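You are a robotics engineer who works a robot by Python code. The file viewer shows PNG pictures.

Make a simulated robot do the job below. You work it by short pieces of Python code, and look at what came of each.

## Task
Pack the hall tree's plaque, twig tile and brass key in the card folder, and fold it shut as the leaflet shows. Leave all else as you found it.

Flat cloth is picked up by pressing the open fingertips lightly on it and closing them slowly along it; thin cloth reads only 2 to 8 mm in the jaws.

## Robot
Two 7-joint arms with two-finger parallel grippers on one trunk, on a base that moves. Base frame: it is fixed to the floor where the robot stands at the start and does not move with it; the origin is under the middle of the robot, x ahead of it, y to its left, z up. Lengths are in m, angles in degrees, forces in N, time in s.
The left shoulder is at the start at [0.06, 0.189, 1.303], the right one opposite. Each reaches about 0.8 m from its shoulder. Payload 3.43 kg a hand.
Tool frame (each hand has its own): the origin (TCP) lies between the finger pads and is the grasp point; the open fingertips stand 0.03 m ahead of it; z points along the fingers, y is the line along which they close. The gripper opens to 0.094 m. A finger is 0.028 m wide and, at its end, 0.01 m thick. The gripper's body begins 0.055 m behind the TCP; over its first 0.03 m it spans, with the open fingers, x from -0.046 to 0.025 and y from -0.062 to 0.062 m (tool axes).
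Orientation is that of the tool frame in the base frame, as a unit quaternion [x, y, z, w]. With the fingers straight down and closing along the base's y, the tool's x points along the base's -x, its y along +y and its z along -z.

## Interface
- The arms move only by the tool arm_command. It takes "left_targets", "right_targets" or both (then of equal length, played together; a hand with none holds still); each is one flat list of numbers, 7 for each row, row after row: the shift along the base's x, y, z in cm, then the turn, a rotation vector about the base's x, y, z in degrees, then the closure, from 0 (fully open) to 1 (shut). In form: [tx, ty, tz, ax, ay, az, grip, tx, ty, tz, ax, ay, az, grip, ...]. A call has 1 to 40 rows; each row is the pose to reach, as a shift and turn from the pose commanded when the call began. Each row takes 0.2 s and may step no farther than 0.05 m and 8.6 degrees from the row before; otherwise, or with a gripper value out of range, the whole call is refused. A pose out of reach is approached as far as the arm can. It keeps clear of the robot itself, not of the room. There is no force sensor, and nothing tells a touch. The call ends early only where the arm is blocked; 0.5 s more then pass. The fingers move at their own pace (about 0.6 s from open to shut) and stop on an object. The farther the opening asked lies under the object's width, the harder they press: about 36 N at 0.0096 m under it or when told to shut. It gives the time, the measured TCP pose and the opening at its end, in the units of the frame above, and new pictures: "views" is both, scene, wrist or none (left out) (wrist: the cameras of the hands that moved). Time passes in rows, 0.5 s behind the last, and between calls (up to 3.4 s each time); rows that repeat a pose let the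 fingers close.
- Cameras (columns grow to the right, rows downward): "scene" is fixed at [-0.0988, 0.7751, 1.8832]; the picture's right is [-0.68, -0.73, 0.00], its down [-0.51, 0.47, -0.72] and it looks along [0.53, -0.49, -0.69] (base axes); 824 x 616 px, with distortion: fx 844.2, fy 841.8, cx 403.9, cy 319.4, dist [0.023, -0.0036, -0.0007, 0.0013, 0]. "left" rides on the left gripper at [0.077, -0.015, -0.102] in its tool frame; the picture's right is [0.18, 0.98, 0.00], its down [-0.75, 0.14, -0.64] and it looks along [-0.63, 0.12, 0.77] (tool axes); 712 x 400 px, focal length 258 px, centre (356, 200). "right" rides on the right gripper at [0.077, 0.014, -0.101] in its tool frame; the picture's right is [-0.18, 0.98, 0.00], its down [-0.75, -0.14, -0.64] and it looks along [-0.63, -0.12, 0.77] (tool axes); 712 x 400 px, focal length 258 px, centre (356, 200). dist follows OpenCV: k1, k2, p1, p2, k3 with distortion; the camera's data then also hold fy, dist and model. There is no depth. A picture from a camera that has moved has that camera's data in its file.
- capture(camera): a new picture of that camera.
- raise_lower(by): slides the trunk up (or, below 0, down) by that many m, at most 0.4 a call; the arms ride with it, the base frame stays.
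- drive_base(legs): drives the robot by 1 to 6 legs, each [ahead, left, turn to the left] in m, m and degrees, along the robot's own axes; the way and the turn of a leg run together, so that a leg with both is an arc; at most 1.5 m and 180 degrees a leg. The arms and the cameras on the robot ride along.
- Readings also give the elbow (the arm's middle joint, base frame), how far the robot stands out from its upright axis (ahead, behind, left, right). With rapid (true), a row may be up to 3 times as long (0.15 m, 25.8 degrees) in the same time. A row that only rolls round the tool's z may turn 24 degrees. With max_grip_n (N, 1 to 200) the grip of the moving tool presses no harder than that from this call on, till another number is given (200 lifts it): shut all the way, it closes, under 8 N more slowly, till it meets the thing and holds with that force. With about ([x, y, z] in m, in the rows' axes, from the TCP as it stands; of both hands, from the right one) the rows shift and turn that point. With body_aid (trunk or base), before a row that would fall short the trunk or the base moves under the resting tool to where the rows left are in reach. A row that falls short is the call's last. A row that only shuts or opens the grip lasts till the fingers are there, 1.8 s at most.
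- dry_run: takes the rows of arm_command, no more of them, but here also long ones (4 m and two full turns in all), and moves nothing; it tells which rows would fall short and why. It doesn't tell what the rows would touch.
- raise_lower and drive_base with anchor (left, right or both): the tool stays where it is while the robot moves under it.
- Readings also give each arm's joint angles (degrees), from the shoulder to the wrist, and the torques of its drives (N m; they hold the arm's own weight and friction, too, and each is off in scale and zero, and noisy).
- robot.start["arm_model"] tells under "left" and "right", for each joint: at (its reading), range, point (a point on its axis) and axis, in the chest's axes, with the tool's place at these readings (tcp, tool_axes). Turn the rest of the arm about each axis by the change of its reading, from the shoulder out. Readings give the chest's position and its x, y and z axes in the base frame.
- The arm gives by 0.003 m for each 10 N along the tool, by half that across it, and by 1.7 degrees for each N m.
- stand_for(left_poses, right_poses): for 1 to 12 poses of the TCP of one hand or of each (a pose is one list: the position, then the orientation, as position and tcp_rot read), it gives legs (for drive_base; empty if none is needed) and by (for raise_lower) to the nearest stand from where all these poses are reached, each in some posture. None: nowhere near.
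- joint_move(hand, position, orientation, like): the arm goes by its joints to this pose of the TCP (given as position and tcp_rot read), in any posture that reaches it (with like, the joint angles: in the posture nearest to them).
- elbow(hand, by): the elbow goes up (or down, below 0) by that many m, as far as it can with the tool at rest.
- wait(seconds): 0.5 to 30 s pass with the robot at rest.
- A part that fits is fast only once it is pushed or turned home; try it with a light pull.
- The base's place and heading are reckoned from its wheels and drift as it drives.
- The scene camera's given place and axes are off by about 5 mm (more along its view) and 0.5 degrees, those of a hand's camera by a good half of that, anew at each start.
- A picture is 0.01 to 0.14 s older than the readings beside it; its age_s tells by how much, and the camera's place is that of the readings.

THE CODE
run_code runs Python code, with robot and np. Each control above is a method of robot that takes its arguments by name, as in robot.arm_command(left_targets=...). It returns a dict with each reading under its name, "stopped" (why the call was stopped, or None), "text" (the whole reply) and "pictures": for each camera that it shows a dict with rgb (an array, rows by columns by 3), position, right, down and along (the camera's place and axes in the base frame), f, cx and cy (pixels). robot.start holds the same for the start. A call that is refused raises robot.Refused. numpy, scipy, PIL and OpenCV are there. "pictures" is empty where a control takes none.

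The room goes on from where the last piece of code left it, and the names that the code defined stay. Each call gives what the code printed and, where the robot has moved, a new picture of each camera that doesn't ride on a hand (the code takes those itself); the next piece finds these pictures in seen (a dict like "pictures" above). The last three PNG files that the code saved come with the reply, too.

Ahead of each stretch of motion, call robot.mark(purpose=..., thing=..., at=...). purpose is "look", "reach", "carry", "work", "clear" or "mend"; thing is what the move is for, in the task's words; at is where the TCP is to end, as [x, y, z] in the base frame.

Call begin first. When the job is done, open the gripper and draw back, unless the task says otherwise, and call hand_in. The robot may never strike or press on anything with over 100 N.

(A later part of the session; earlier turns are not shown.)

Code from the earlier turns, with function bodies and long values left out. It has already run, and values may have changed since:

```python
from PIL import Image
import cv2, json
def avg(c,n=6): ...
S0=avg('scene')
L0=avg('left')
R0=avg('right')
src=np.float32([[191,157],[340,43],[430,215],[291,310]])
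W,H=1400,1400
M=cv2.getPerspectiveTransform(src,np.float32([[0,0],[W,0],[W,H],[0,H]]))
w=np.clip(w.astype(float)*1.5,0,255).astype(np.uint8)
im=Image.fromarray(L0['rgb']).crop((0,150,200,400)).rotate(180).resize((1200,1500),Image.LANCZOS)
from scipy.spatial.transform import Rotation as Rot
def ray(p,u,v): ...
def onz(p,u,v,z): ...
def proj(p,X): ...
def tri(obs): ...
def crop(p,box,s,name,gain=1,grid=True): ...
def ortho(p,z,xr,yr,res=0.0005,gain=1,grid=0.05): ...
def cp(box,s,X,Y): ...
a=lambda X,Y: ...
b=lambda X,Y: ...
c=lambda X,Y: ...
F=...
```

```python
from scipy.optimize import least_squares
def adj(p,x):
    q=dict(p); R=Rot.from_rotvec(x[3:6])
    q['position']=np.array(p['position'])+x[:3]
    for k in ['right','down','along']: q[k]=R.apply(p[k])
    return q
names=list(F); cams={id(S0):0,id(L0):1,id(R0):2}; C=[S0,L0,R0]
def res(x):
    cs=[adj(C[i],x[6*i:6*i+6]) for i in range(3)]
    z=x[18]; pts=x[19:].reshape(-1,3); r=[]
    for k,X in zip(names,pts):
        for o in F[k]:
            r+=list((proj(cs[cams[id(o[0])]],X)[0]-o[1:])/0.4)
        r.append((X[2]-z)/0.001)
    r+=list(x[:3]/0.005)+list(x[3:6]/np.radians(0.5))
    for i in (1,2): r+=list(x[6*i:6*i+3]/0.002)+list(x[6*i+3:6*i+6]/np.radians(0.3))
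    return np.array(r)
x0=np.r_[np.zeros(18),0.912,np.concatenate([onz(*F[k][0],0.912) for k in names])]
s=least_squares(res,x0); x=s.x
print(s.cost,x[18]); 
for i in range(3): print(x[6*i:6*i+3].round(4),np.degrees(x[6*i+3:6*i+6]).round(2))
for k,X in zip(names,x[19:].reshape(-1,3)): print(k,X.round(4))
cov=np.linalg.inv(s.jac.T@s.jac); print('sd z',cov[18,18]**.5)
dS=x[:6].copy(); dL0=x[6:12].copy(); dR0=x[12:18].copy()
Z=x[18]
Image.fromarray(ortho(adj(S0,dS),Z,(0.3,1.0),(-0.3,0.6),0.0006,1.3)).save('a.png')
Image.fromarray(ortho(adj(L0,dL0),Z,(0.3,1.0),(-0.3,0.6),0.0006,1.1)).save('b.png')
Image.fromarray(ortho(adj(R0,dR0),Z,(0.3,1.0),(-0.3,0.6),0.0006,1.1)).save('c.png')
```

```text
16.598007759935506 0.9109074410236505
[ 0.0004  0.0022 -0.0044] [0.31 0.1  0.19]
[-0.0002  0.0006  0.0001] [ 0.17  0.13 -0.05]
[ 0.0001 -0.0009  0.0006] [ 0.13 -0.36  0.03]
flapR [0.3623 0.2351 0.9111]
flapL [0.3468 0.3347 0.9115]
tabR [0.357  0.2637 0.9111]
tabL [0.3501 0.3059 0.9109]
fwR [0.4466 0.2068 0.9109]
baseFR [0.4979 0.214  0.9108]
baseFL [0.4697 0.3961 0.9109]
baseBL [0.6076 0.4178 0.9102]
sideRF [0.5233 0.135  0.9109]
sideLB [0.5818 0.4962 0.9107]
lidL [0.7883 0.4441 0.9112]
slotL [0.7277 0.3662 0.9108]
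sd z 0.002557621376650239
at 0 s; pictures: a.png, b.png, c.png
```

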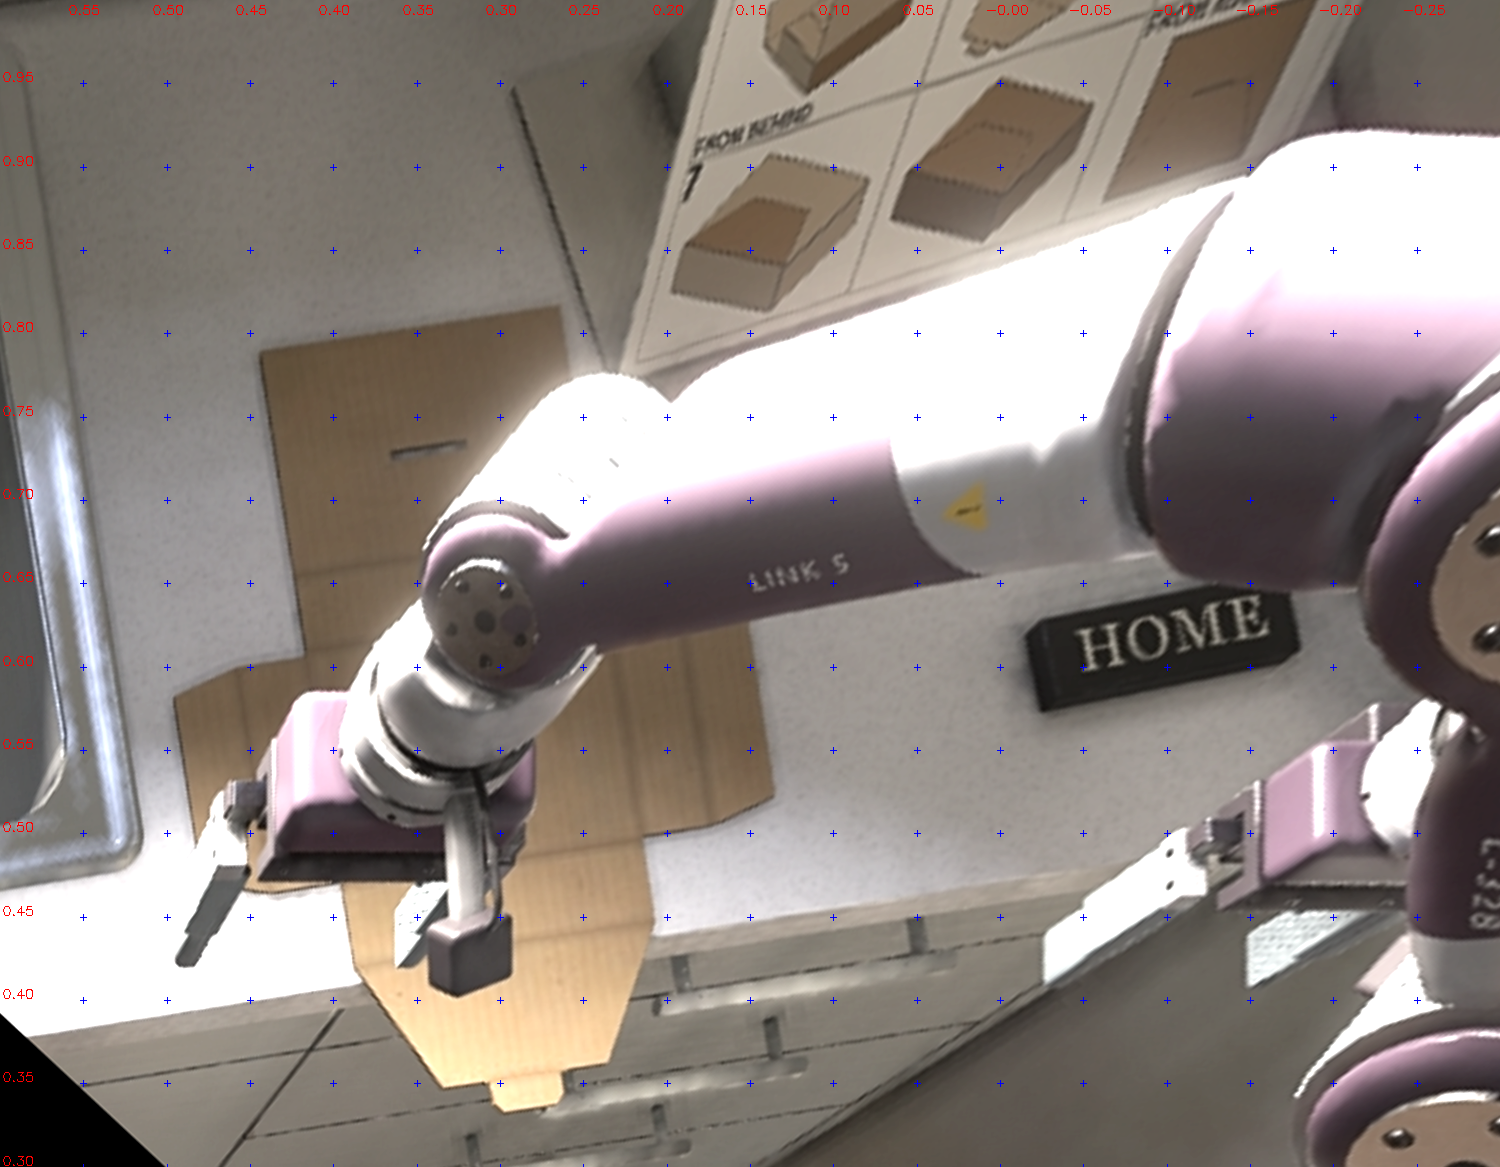

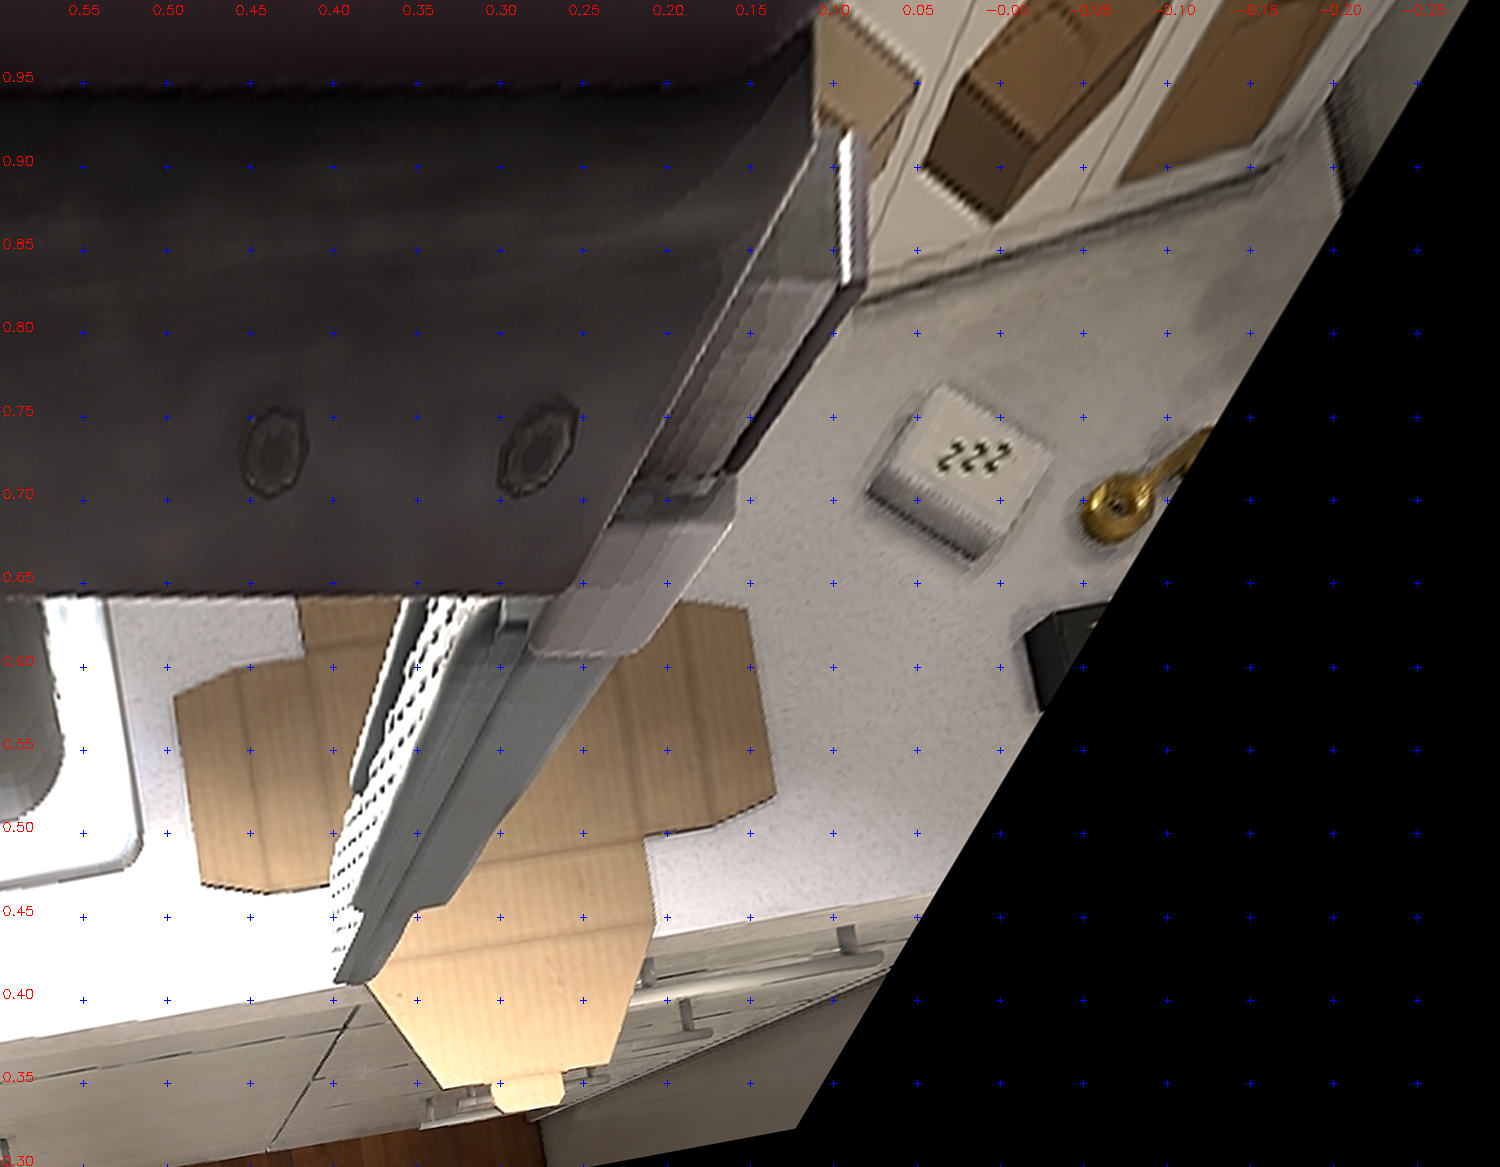

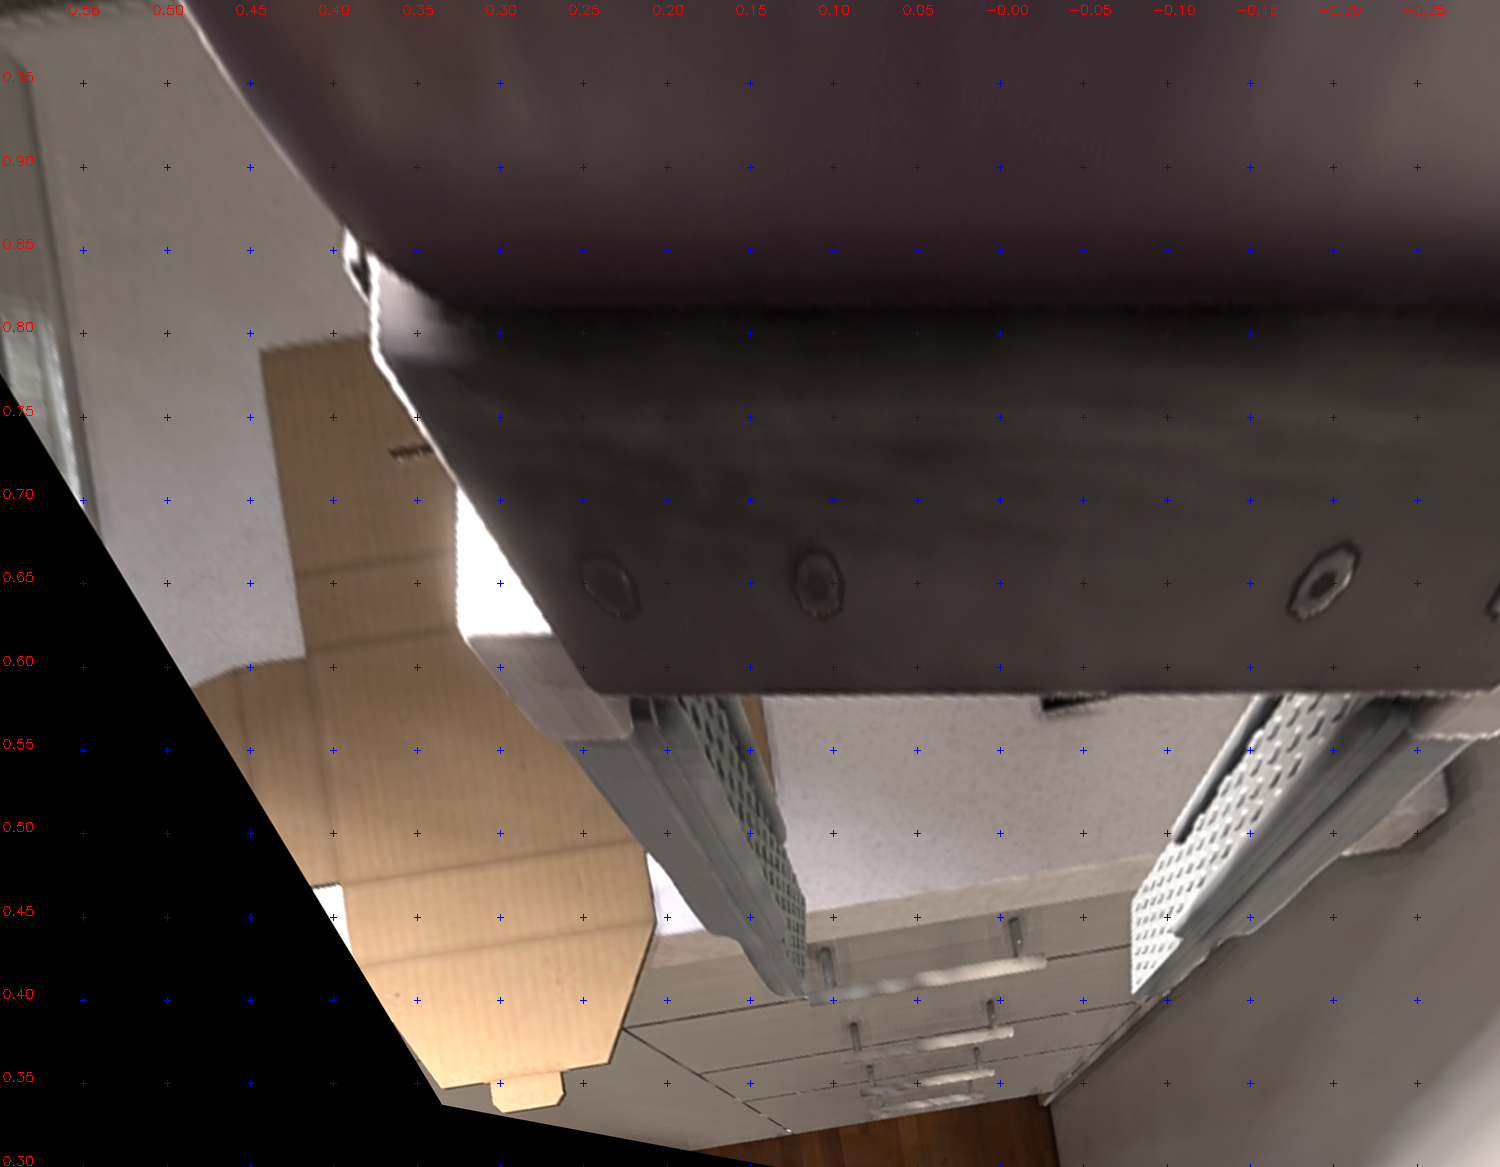

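```python
im=Image.fromarray(L0['rgb']).crop((540,150,712,400)).rotate(180).resize((172*6,250*6),Image.LANCZOS); im.save('a.png')
AM=robot.start['arm_model']
def fk(h,q):
    m=AM[h]; R=np.eye(3); t=np.zeros(3); P=[];A=[]
    for i in range(7):
        p=np.array(m['point'][i]); ax=np.array(m['axis'][i]); ax=ax/np.linalg.norm(ax)
        P.append(R@p+t); A.append(R@ax)
        Ri=Rot.from_rotvec(ax*np.radians(q[i]-m['at'][i])).as_matrix()
        t=t+R@(p-Ri@p); R=R@Ri
    return R@np.array(m['tcp'])+t, R@np.array(m['tool_axes']).T, np.array(P), np.array(A)
def ik(h,pos,Rm,chest,q0=None,n=1):
    cpos,cR=chest
    p=cR.T@(pos-cpos); Rt=cR.T@Rm
    lo,hi=np.array(AM[h]['range']).T
    best=[]
    rng=np.random.default_rng(0)
    for k in range(n):
        qs=np.array(q0 if q0 is not None else AM[h]['at'],float) if k==0 else rng.uniform(lo,hi)
        qs=np.clip(qs,lo+1.1,hi-1.1)
        def r(q):
            a,b,_,_=fk(h,q)
            return np.r_[(a-p)*100,Rot.from_matrix(b@Rt.T).as_rotvec()*20,(q-qs)*0.0005]
        s=least_squares(r,qs,bounds=(lo+1,hi-1),max_nfev=60)
        best.append((np.linalg.norm(s.fun[:6]),s.x))
    best.sort(key=lambda z:z[0])
    return best
th=np.arctan2(0.4441-0.3961,0.7883-0.4697); print(np.degrees(th), np.degrees(np.arctan2(0.4979-0.4697,0.3961-0.2140)))
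def frame(c,th):
    return np.array(c), Rot.from_euler('z',th).as_matrix()
th=np.radians(8.8)
FO,FR=frame([(0.4979+0.6076)/2,(0.2140+0.4178)/2,Z],th)
for k,X in zip(names,x[19:].reshape(-1,3)): print(k,(FR.T@(X-FO)).round(4))
def orthoF(p,z,ur,vr,res=0.0004,gain=1,grid=0.02):
    q=dict(p); q['position']=FR.T@(np.array(p['position'])-FO)
    for k in ['right','down','along']: q[k]=FR.T@p[k]
    return ortho(q,z,ur,vr,res,gain,grid)
Image.fromarray(orthoF(adj(R0,dR0),0,(-0.24,0.27),(-0.2,0.2),0.0004,1.1,0.05)).save('b.png')
Image.fromarray(orthoF(adj(S0,dS),0,(-0.24,0.27),(-0.2,0.2),0.0004,1.3,0.05)).save('c.png')
```

```text
8.56769658610354 8.802897760301152
flapR [-2.005e-01 -5.070e-02  2.000e-04]
flapL [-0.2007  0.0501  0.0006]
tabR [-2.014e-01 -2.170e-02  2.000e-04]
tabL [-0.2018  0.0211  0.    ]
fwR [-0.1216 -0.0915 -0.    ]
baseFR [-0.0698 -0.0923 -0.0001]
baseFL [-0.0698  0.092  -0.    ]
baseBL [ 0.0698  0.0923 -0.0007]
sideRF [-0.0568 -0.1743 -0.    ]
sideLB [ 0.0563  0.1738 -0.0002]
lidL [0.2524 0.0907 0.0003]
slotL [ 0.1805  0.0229 -0.0002]
at 0 s; pictures: a.png, b.png, c.png
```

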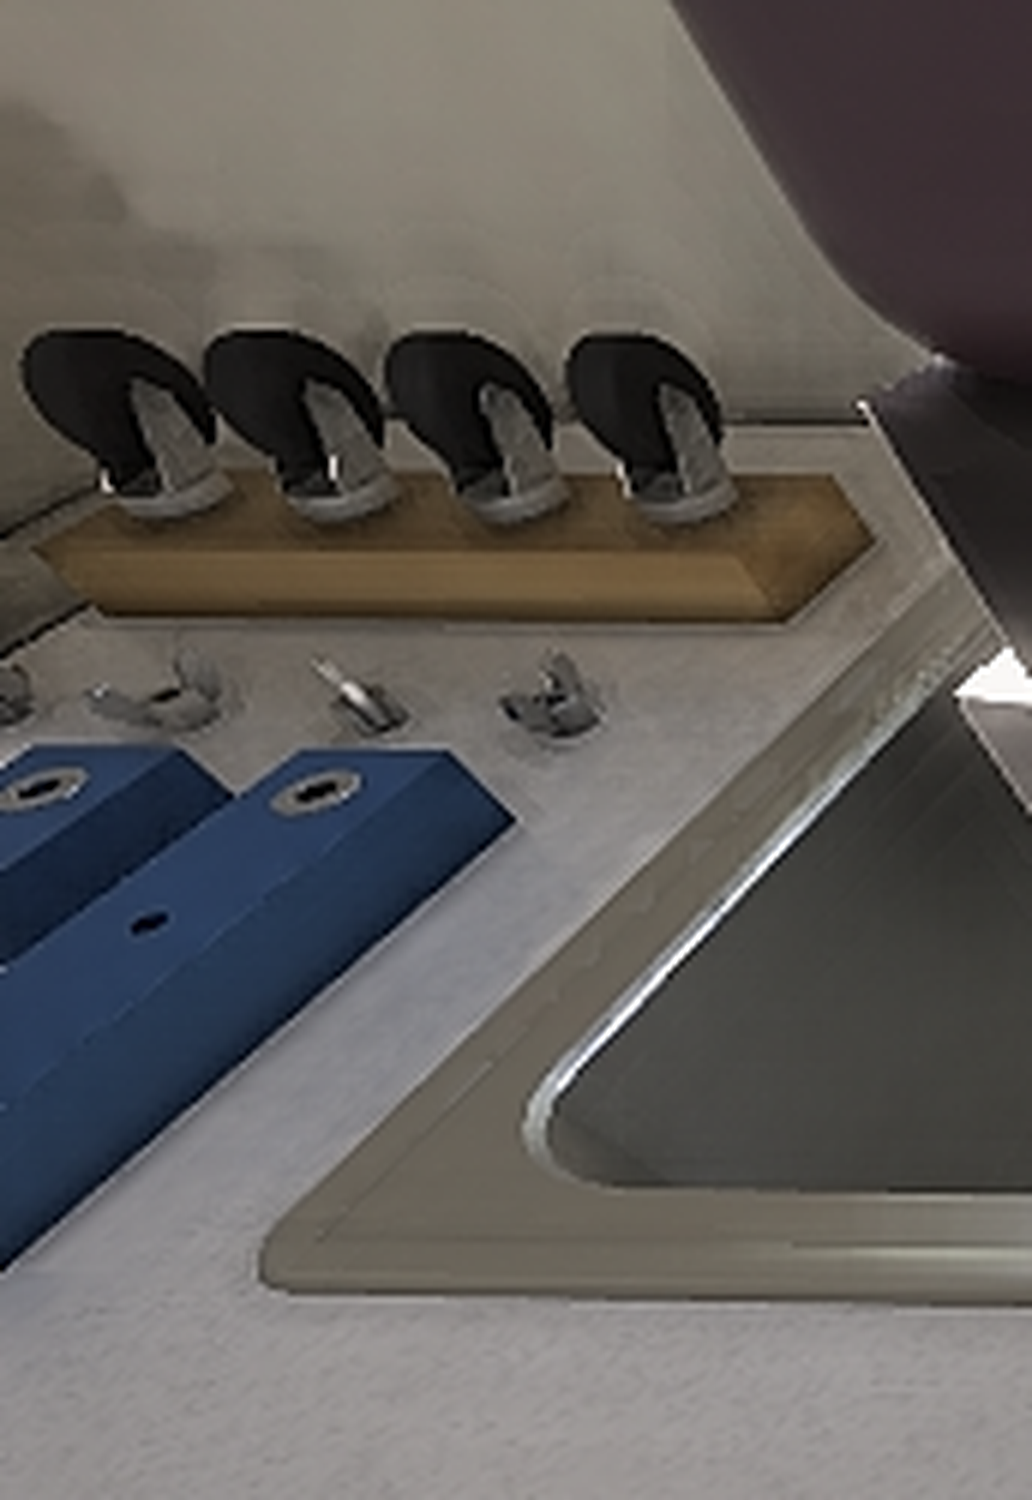

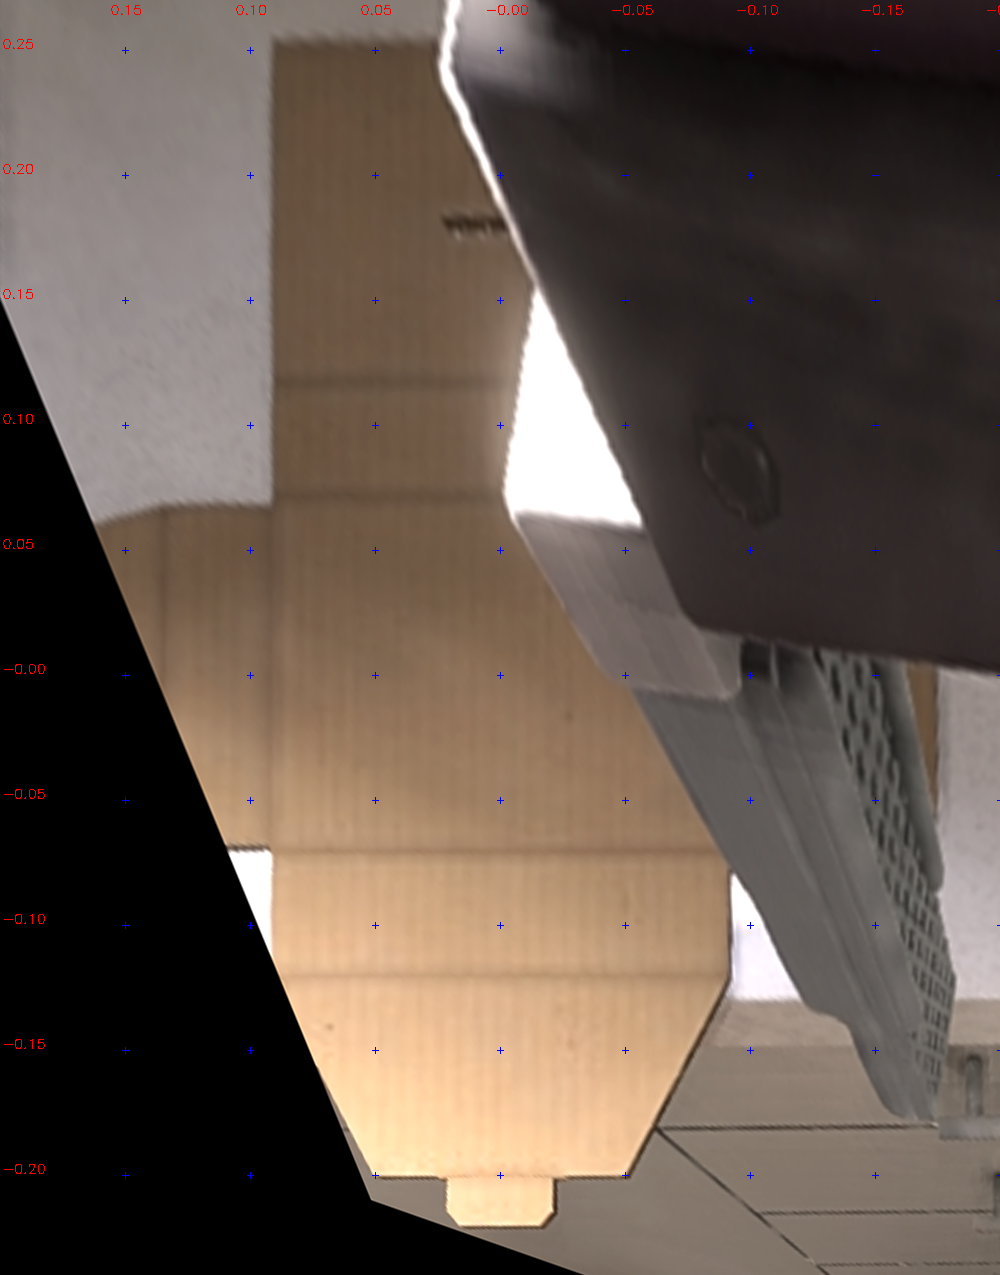

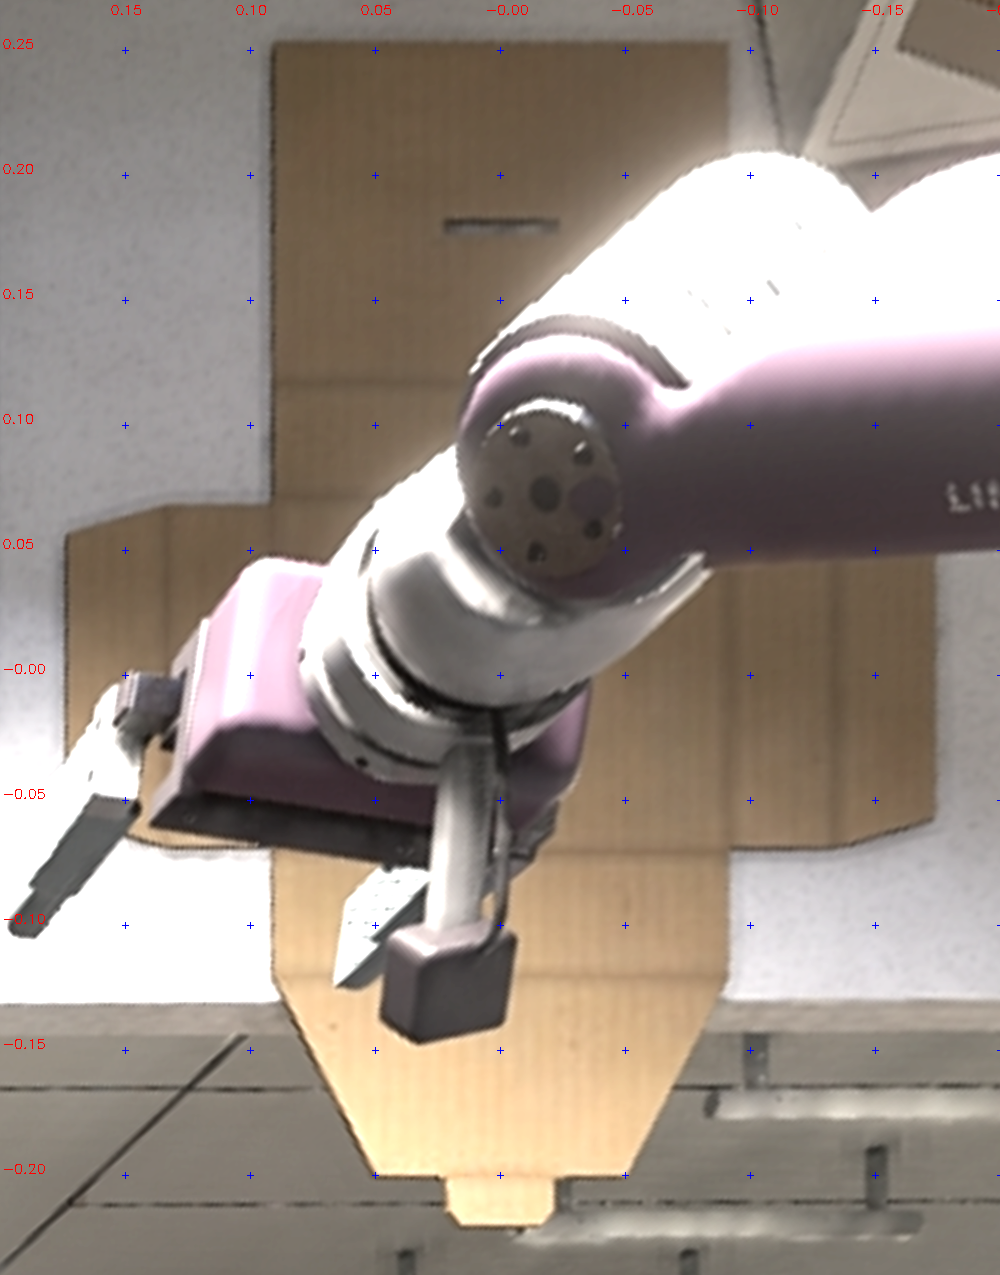

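```python
robot.mark(purpose='reach',thing='card folder',at=[0.47,0.31,1.08])
r=robot.drive_base(legs=[[0.142,0.218,8.8]])
print(r['text'])
ST=r
L1=avg('left',4); R1=avg('right',4); S1=avg('scene',4)
for n,p in (('a',L1),('b',R1)):
    im=Image.fromarray(p['rgb']).rotate(180); im.resize((im.width*2,im.height*2),Image.LANCZOS).save(n+'.png')
```

```text
time: 2.3
left_position: [0.3667, 0.763, 1.145]
left_tcp_rot: [-0.079, 0.997, -0.002, -0.001]
left_width: 0.0939
left_joint angles: [49.4, 32.5, 4.3, 104.9, 0.0, 38.5, -49.4]
left_joint torques: [-0.85, -13.05, -7.94, -3.03, -0.04, -0.06, 0.11]
left_elbow: [0.2619, 0.5945, 1.5437]
right_position: [0.4645, 0.3061, 1.0808]
right_tcp_rot: [-0.08, 0.997, -0.002, -0.001]
right_width: 0.094
right_joint angles: [-37.0, 34.3, 9.8, 113.4, 0.0, 22.6, 37.0]
right_joint torques: [-0.6, -12.38, -6.41, -2.44, 0.28, -0.07, -0.11]
right_elbow: [0.3695, 0.2036, 1.5236]
trunk travel left (down, up): [-0.875, 0.115]
robot x, y, heading: [0.1236, 0.2197, 8.9]
stands out: [0.405, 0.257, 0.56, 0.277]
chest position: [0.1266, 0.2229, 1.303]
chest axes: [[0.9876, 0.1572, -0.0022], [-0.1572, 0.9876, -0.0031], [0.0016, 0.0034, 1.0]]
at 2 s; pictures: scene, a.png, b.png
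```

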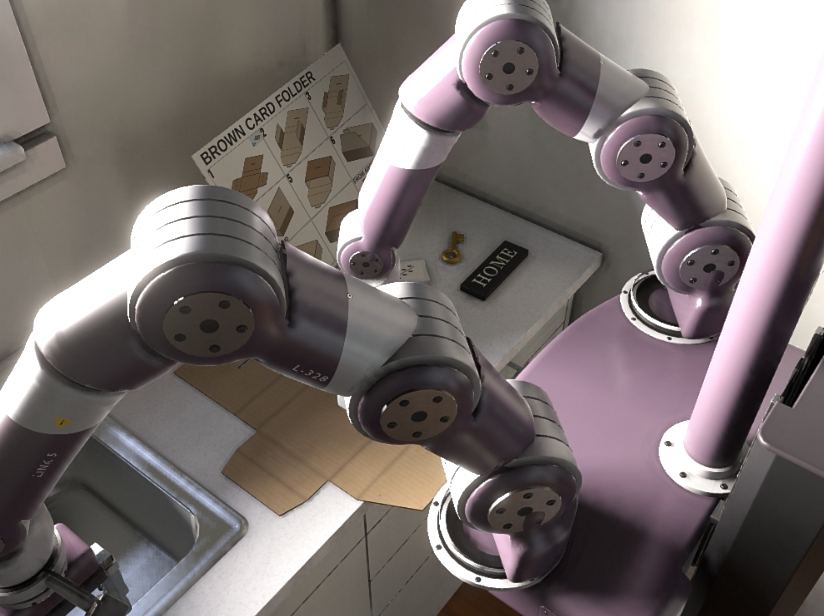

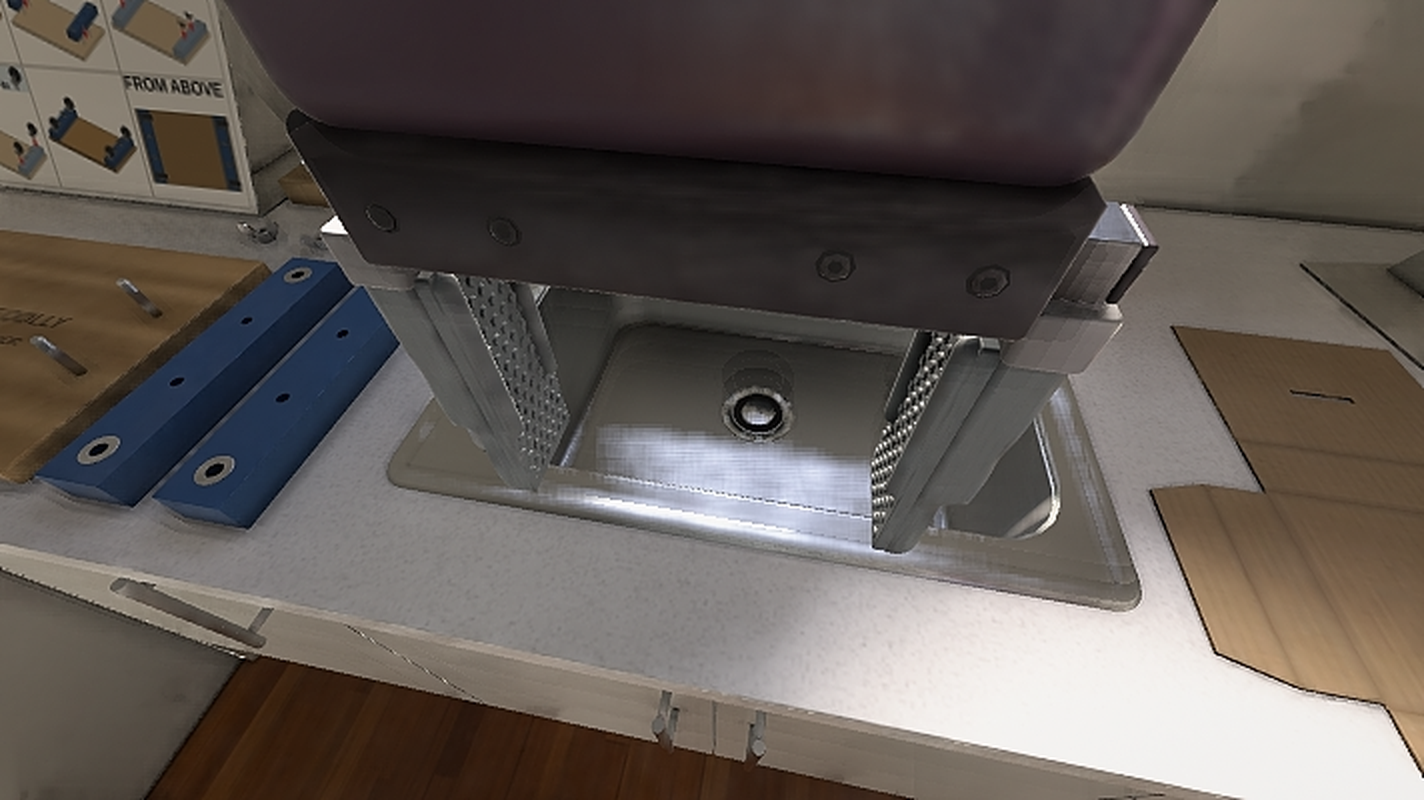

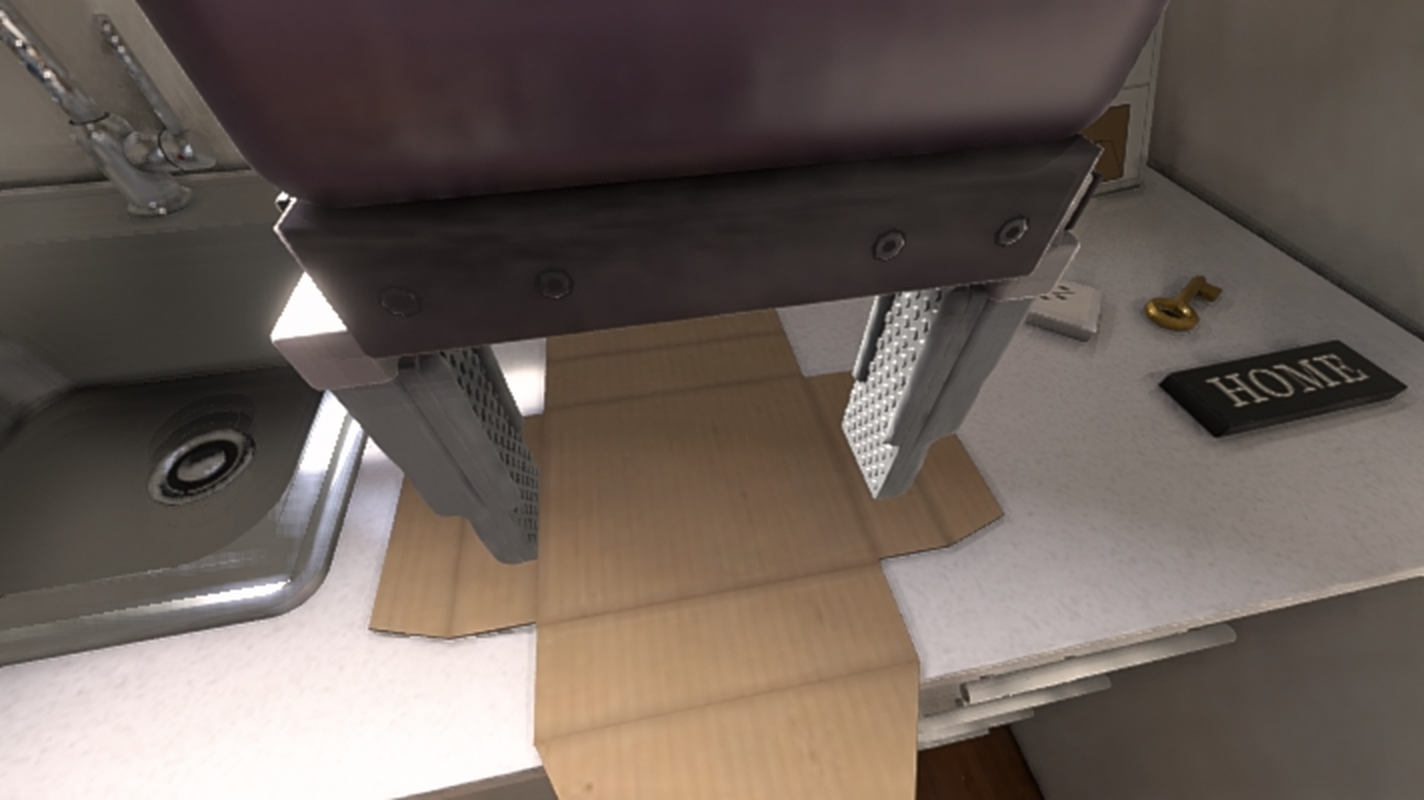

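```python
Image.fromarray(orthoF(R1,0,(-0.2,0.25),(-0.55,0.22),0.0005,1.1,0.05)).save('a.png')
crop(R1,(0,160,220,280),7,'b.png',1.3)
crop(S1,(380,210,540,310),9,'c.png',1.4)
```

```text
at 2 s; pictures: a.png, b.png, c.png
```

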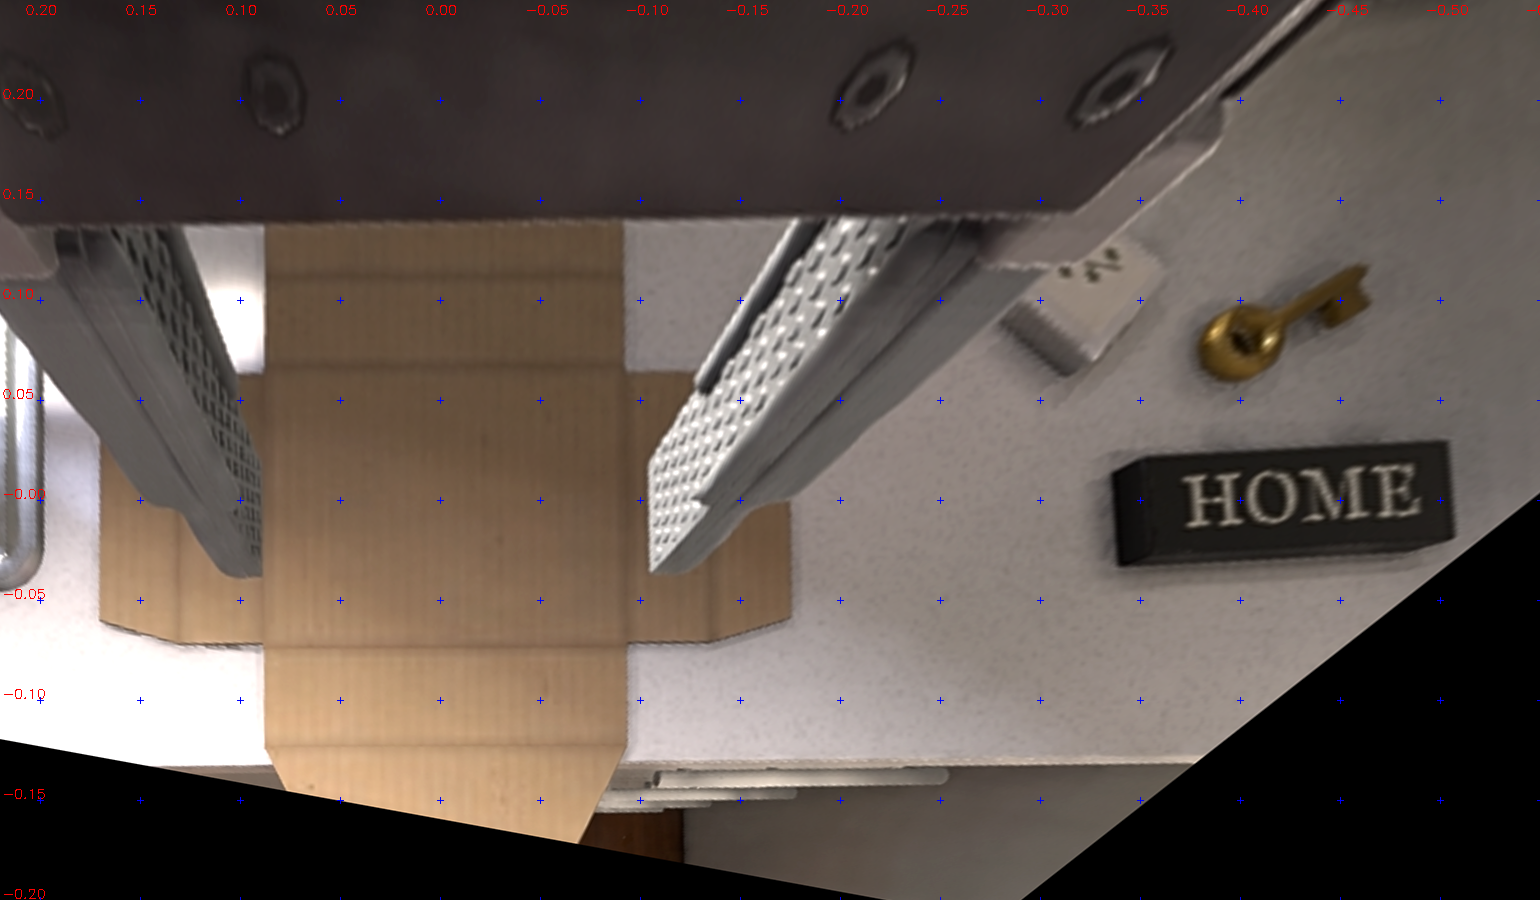

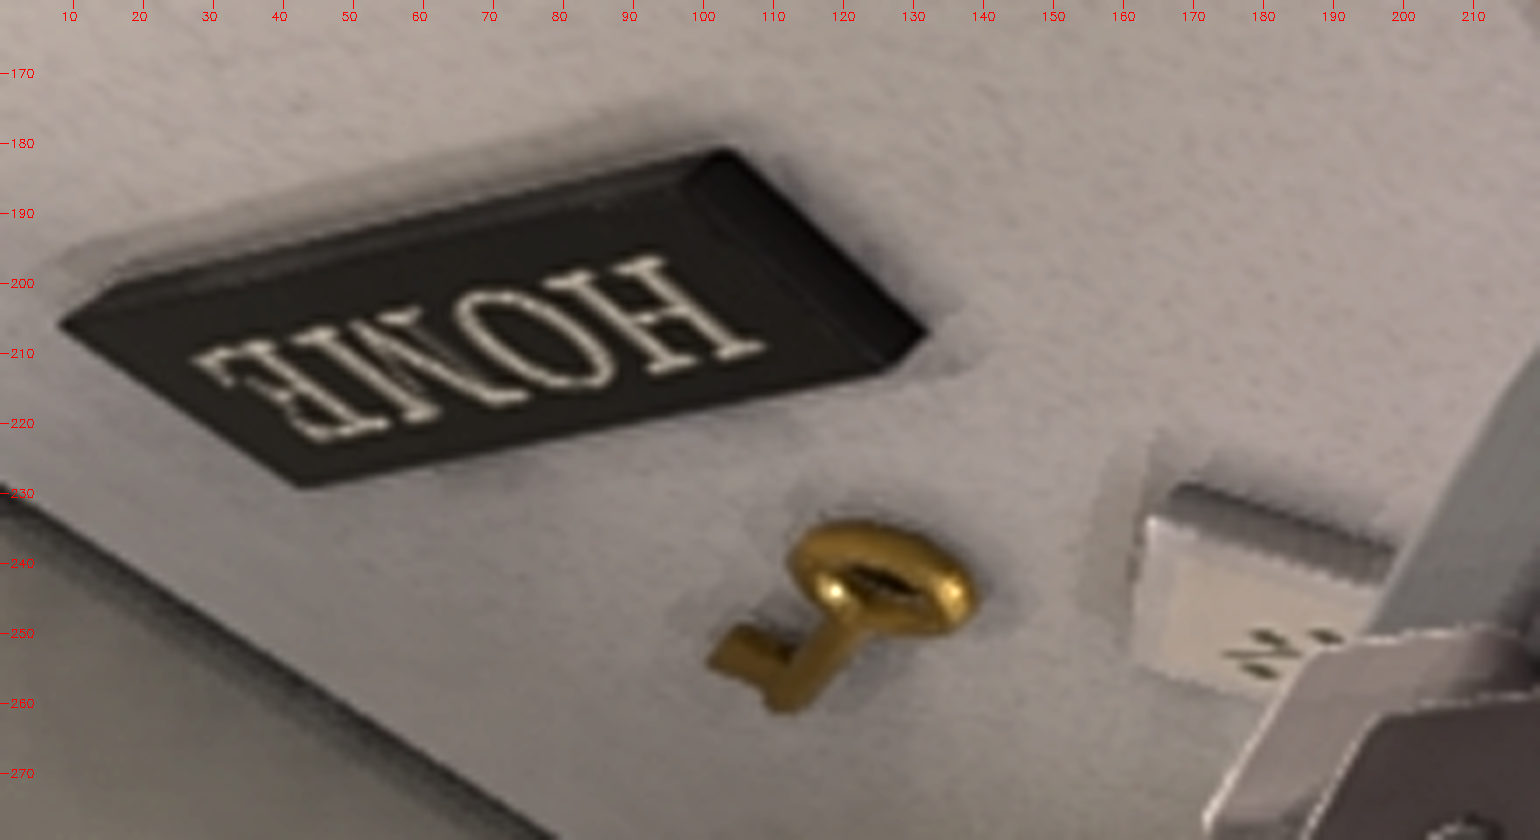

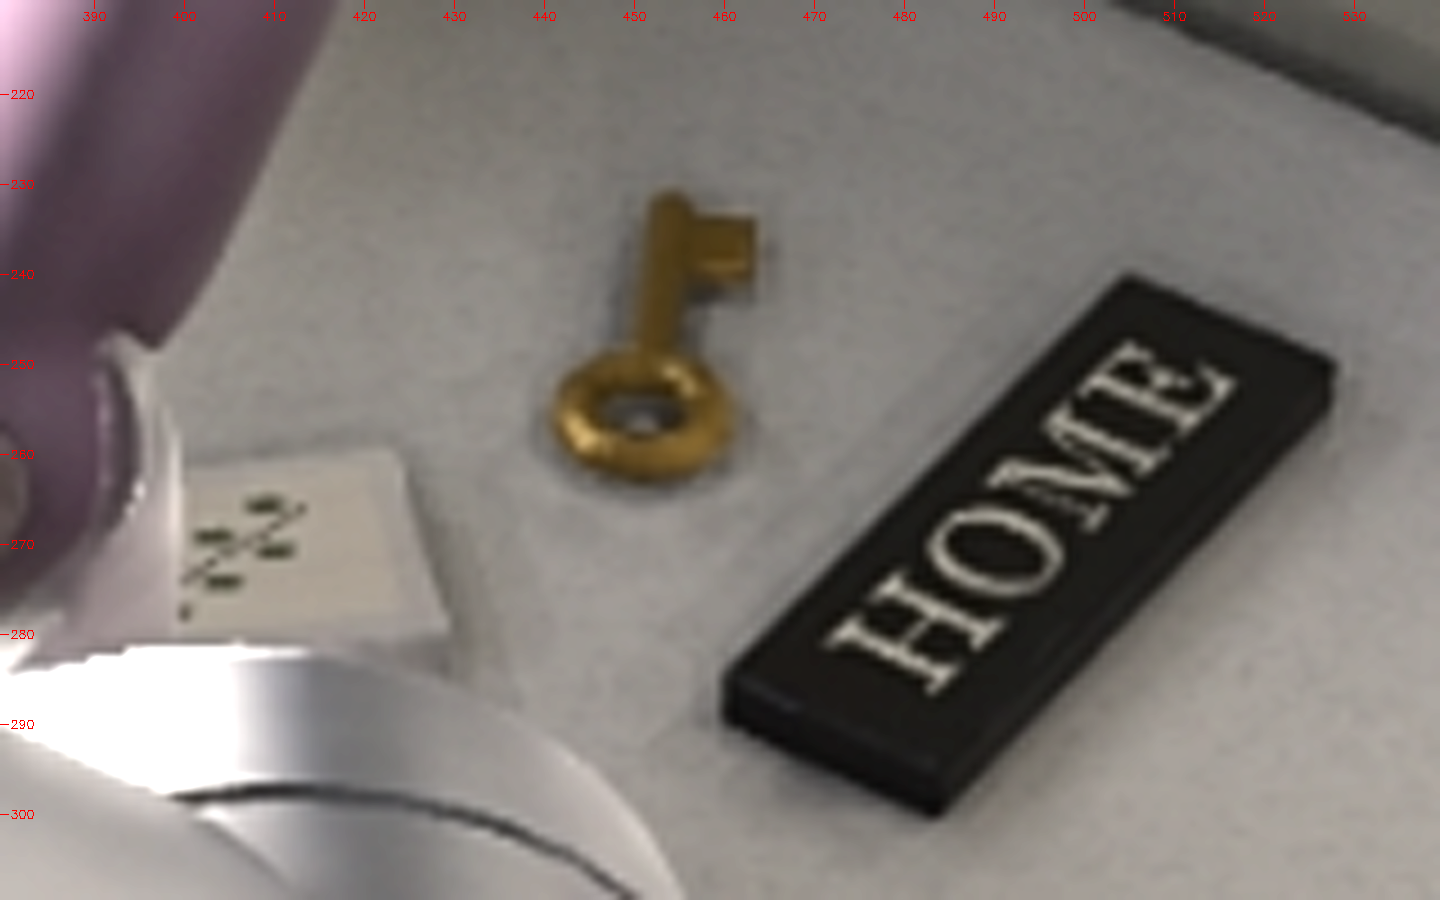

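```python
Sa=adj(S1,dS)
a=lambda X,Y:(Sa,*cp((380,210),9,X,Y)); b=lambda X,Y:(R1,*cp((0,160),7,X,Y))
toF=lambda X:FR.T@(np.array(X)-FO)
toW=lambda x:FO+FR@np.array(x,float)
for nm,o in {'pFL':[a(937,772),b(684,183)],'pBL':[a(725,678),b(890,371)],'pBR':[a(1127,274),b(297,490)],'pFR':[a(1337,366),b(58,325)],'pFLb':[a(935,819),b(727,148)],'pBLb':[a(723,718),b(930,332)],
 'ring':[a(642,412),b(884,577)],'tip':[a(672,200),b(782,700)],'bit':[a(755,218),b(708,660)],'tileF':[a(447,630),b(1147,518)],'tileR':[a(398,452),b(1135,668)]}.items():
    print(nm,[toF(onz(*q,Z+h))[:2].round(4) for q in o for h in ((-0.003,) if nm[-1]=='b' else (0.008,) if nm[0]=='p' or nm[:4]=='tile' else (0.003,))])
Image.fromarray(orthoF(Sa,0.008,(-0.06,0.2),(-0.53,-0.24),0.00025,1.3,0.02)).save('a.png')
Image.fromarray(orthoF(adj(L0,dL0),0.008,(-0.06,0.2),(-0.53,-0.24),0.00025,1.3,0.02)).save('b.png')
Image.fromarray(orthoF(R1,0.008,(-0.06,0.2),(-0.53,-0.24),0.00025,1.3,0.02)).save('c.png')
```

```text
pFL [array([-0.0292, -0.3429]), array([-0.0316, -0.3429])]
pBL [array([ 0.0171, -0.3399]), array([ 0.016 , -0.3401])]
pBR [array([ 0.0246, -0.488 ]), array([ 0.0239, -0.4889])]
pFR [array([-0.024 , -0.4894]), array([-0.0233, -0.4911])]
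pFLb [array([-0.0301, -0.3422]), array([-0.0316, -0.3434])]
pBLb [array([ 0.0175, -0.3407]), array([ 0.0155, -0.3391])]
ring [array([ 0.0789, -0.3984]), array([ 0.0745, -0.3946])]
tip [array([ 0.1137, -0.4565]), array([ 0.1094, -0.4519])]
bit [array([ 0.097 , -0.4621]), array([ 0.0931, -0.4573])]
tileF [array([ 0.0666, -0.3184]), array([ 0.0632, -0.3174])]
tileR [array([ 0.1058, -0.3543]), array([ 0.1082, -0.353 ])]
at 2 s; pictures: a.png, b.png, c.png
```

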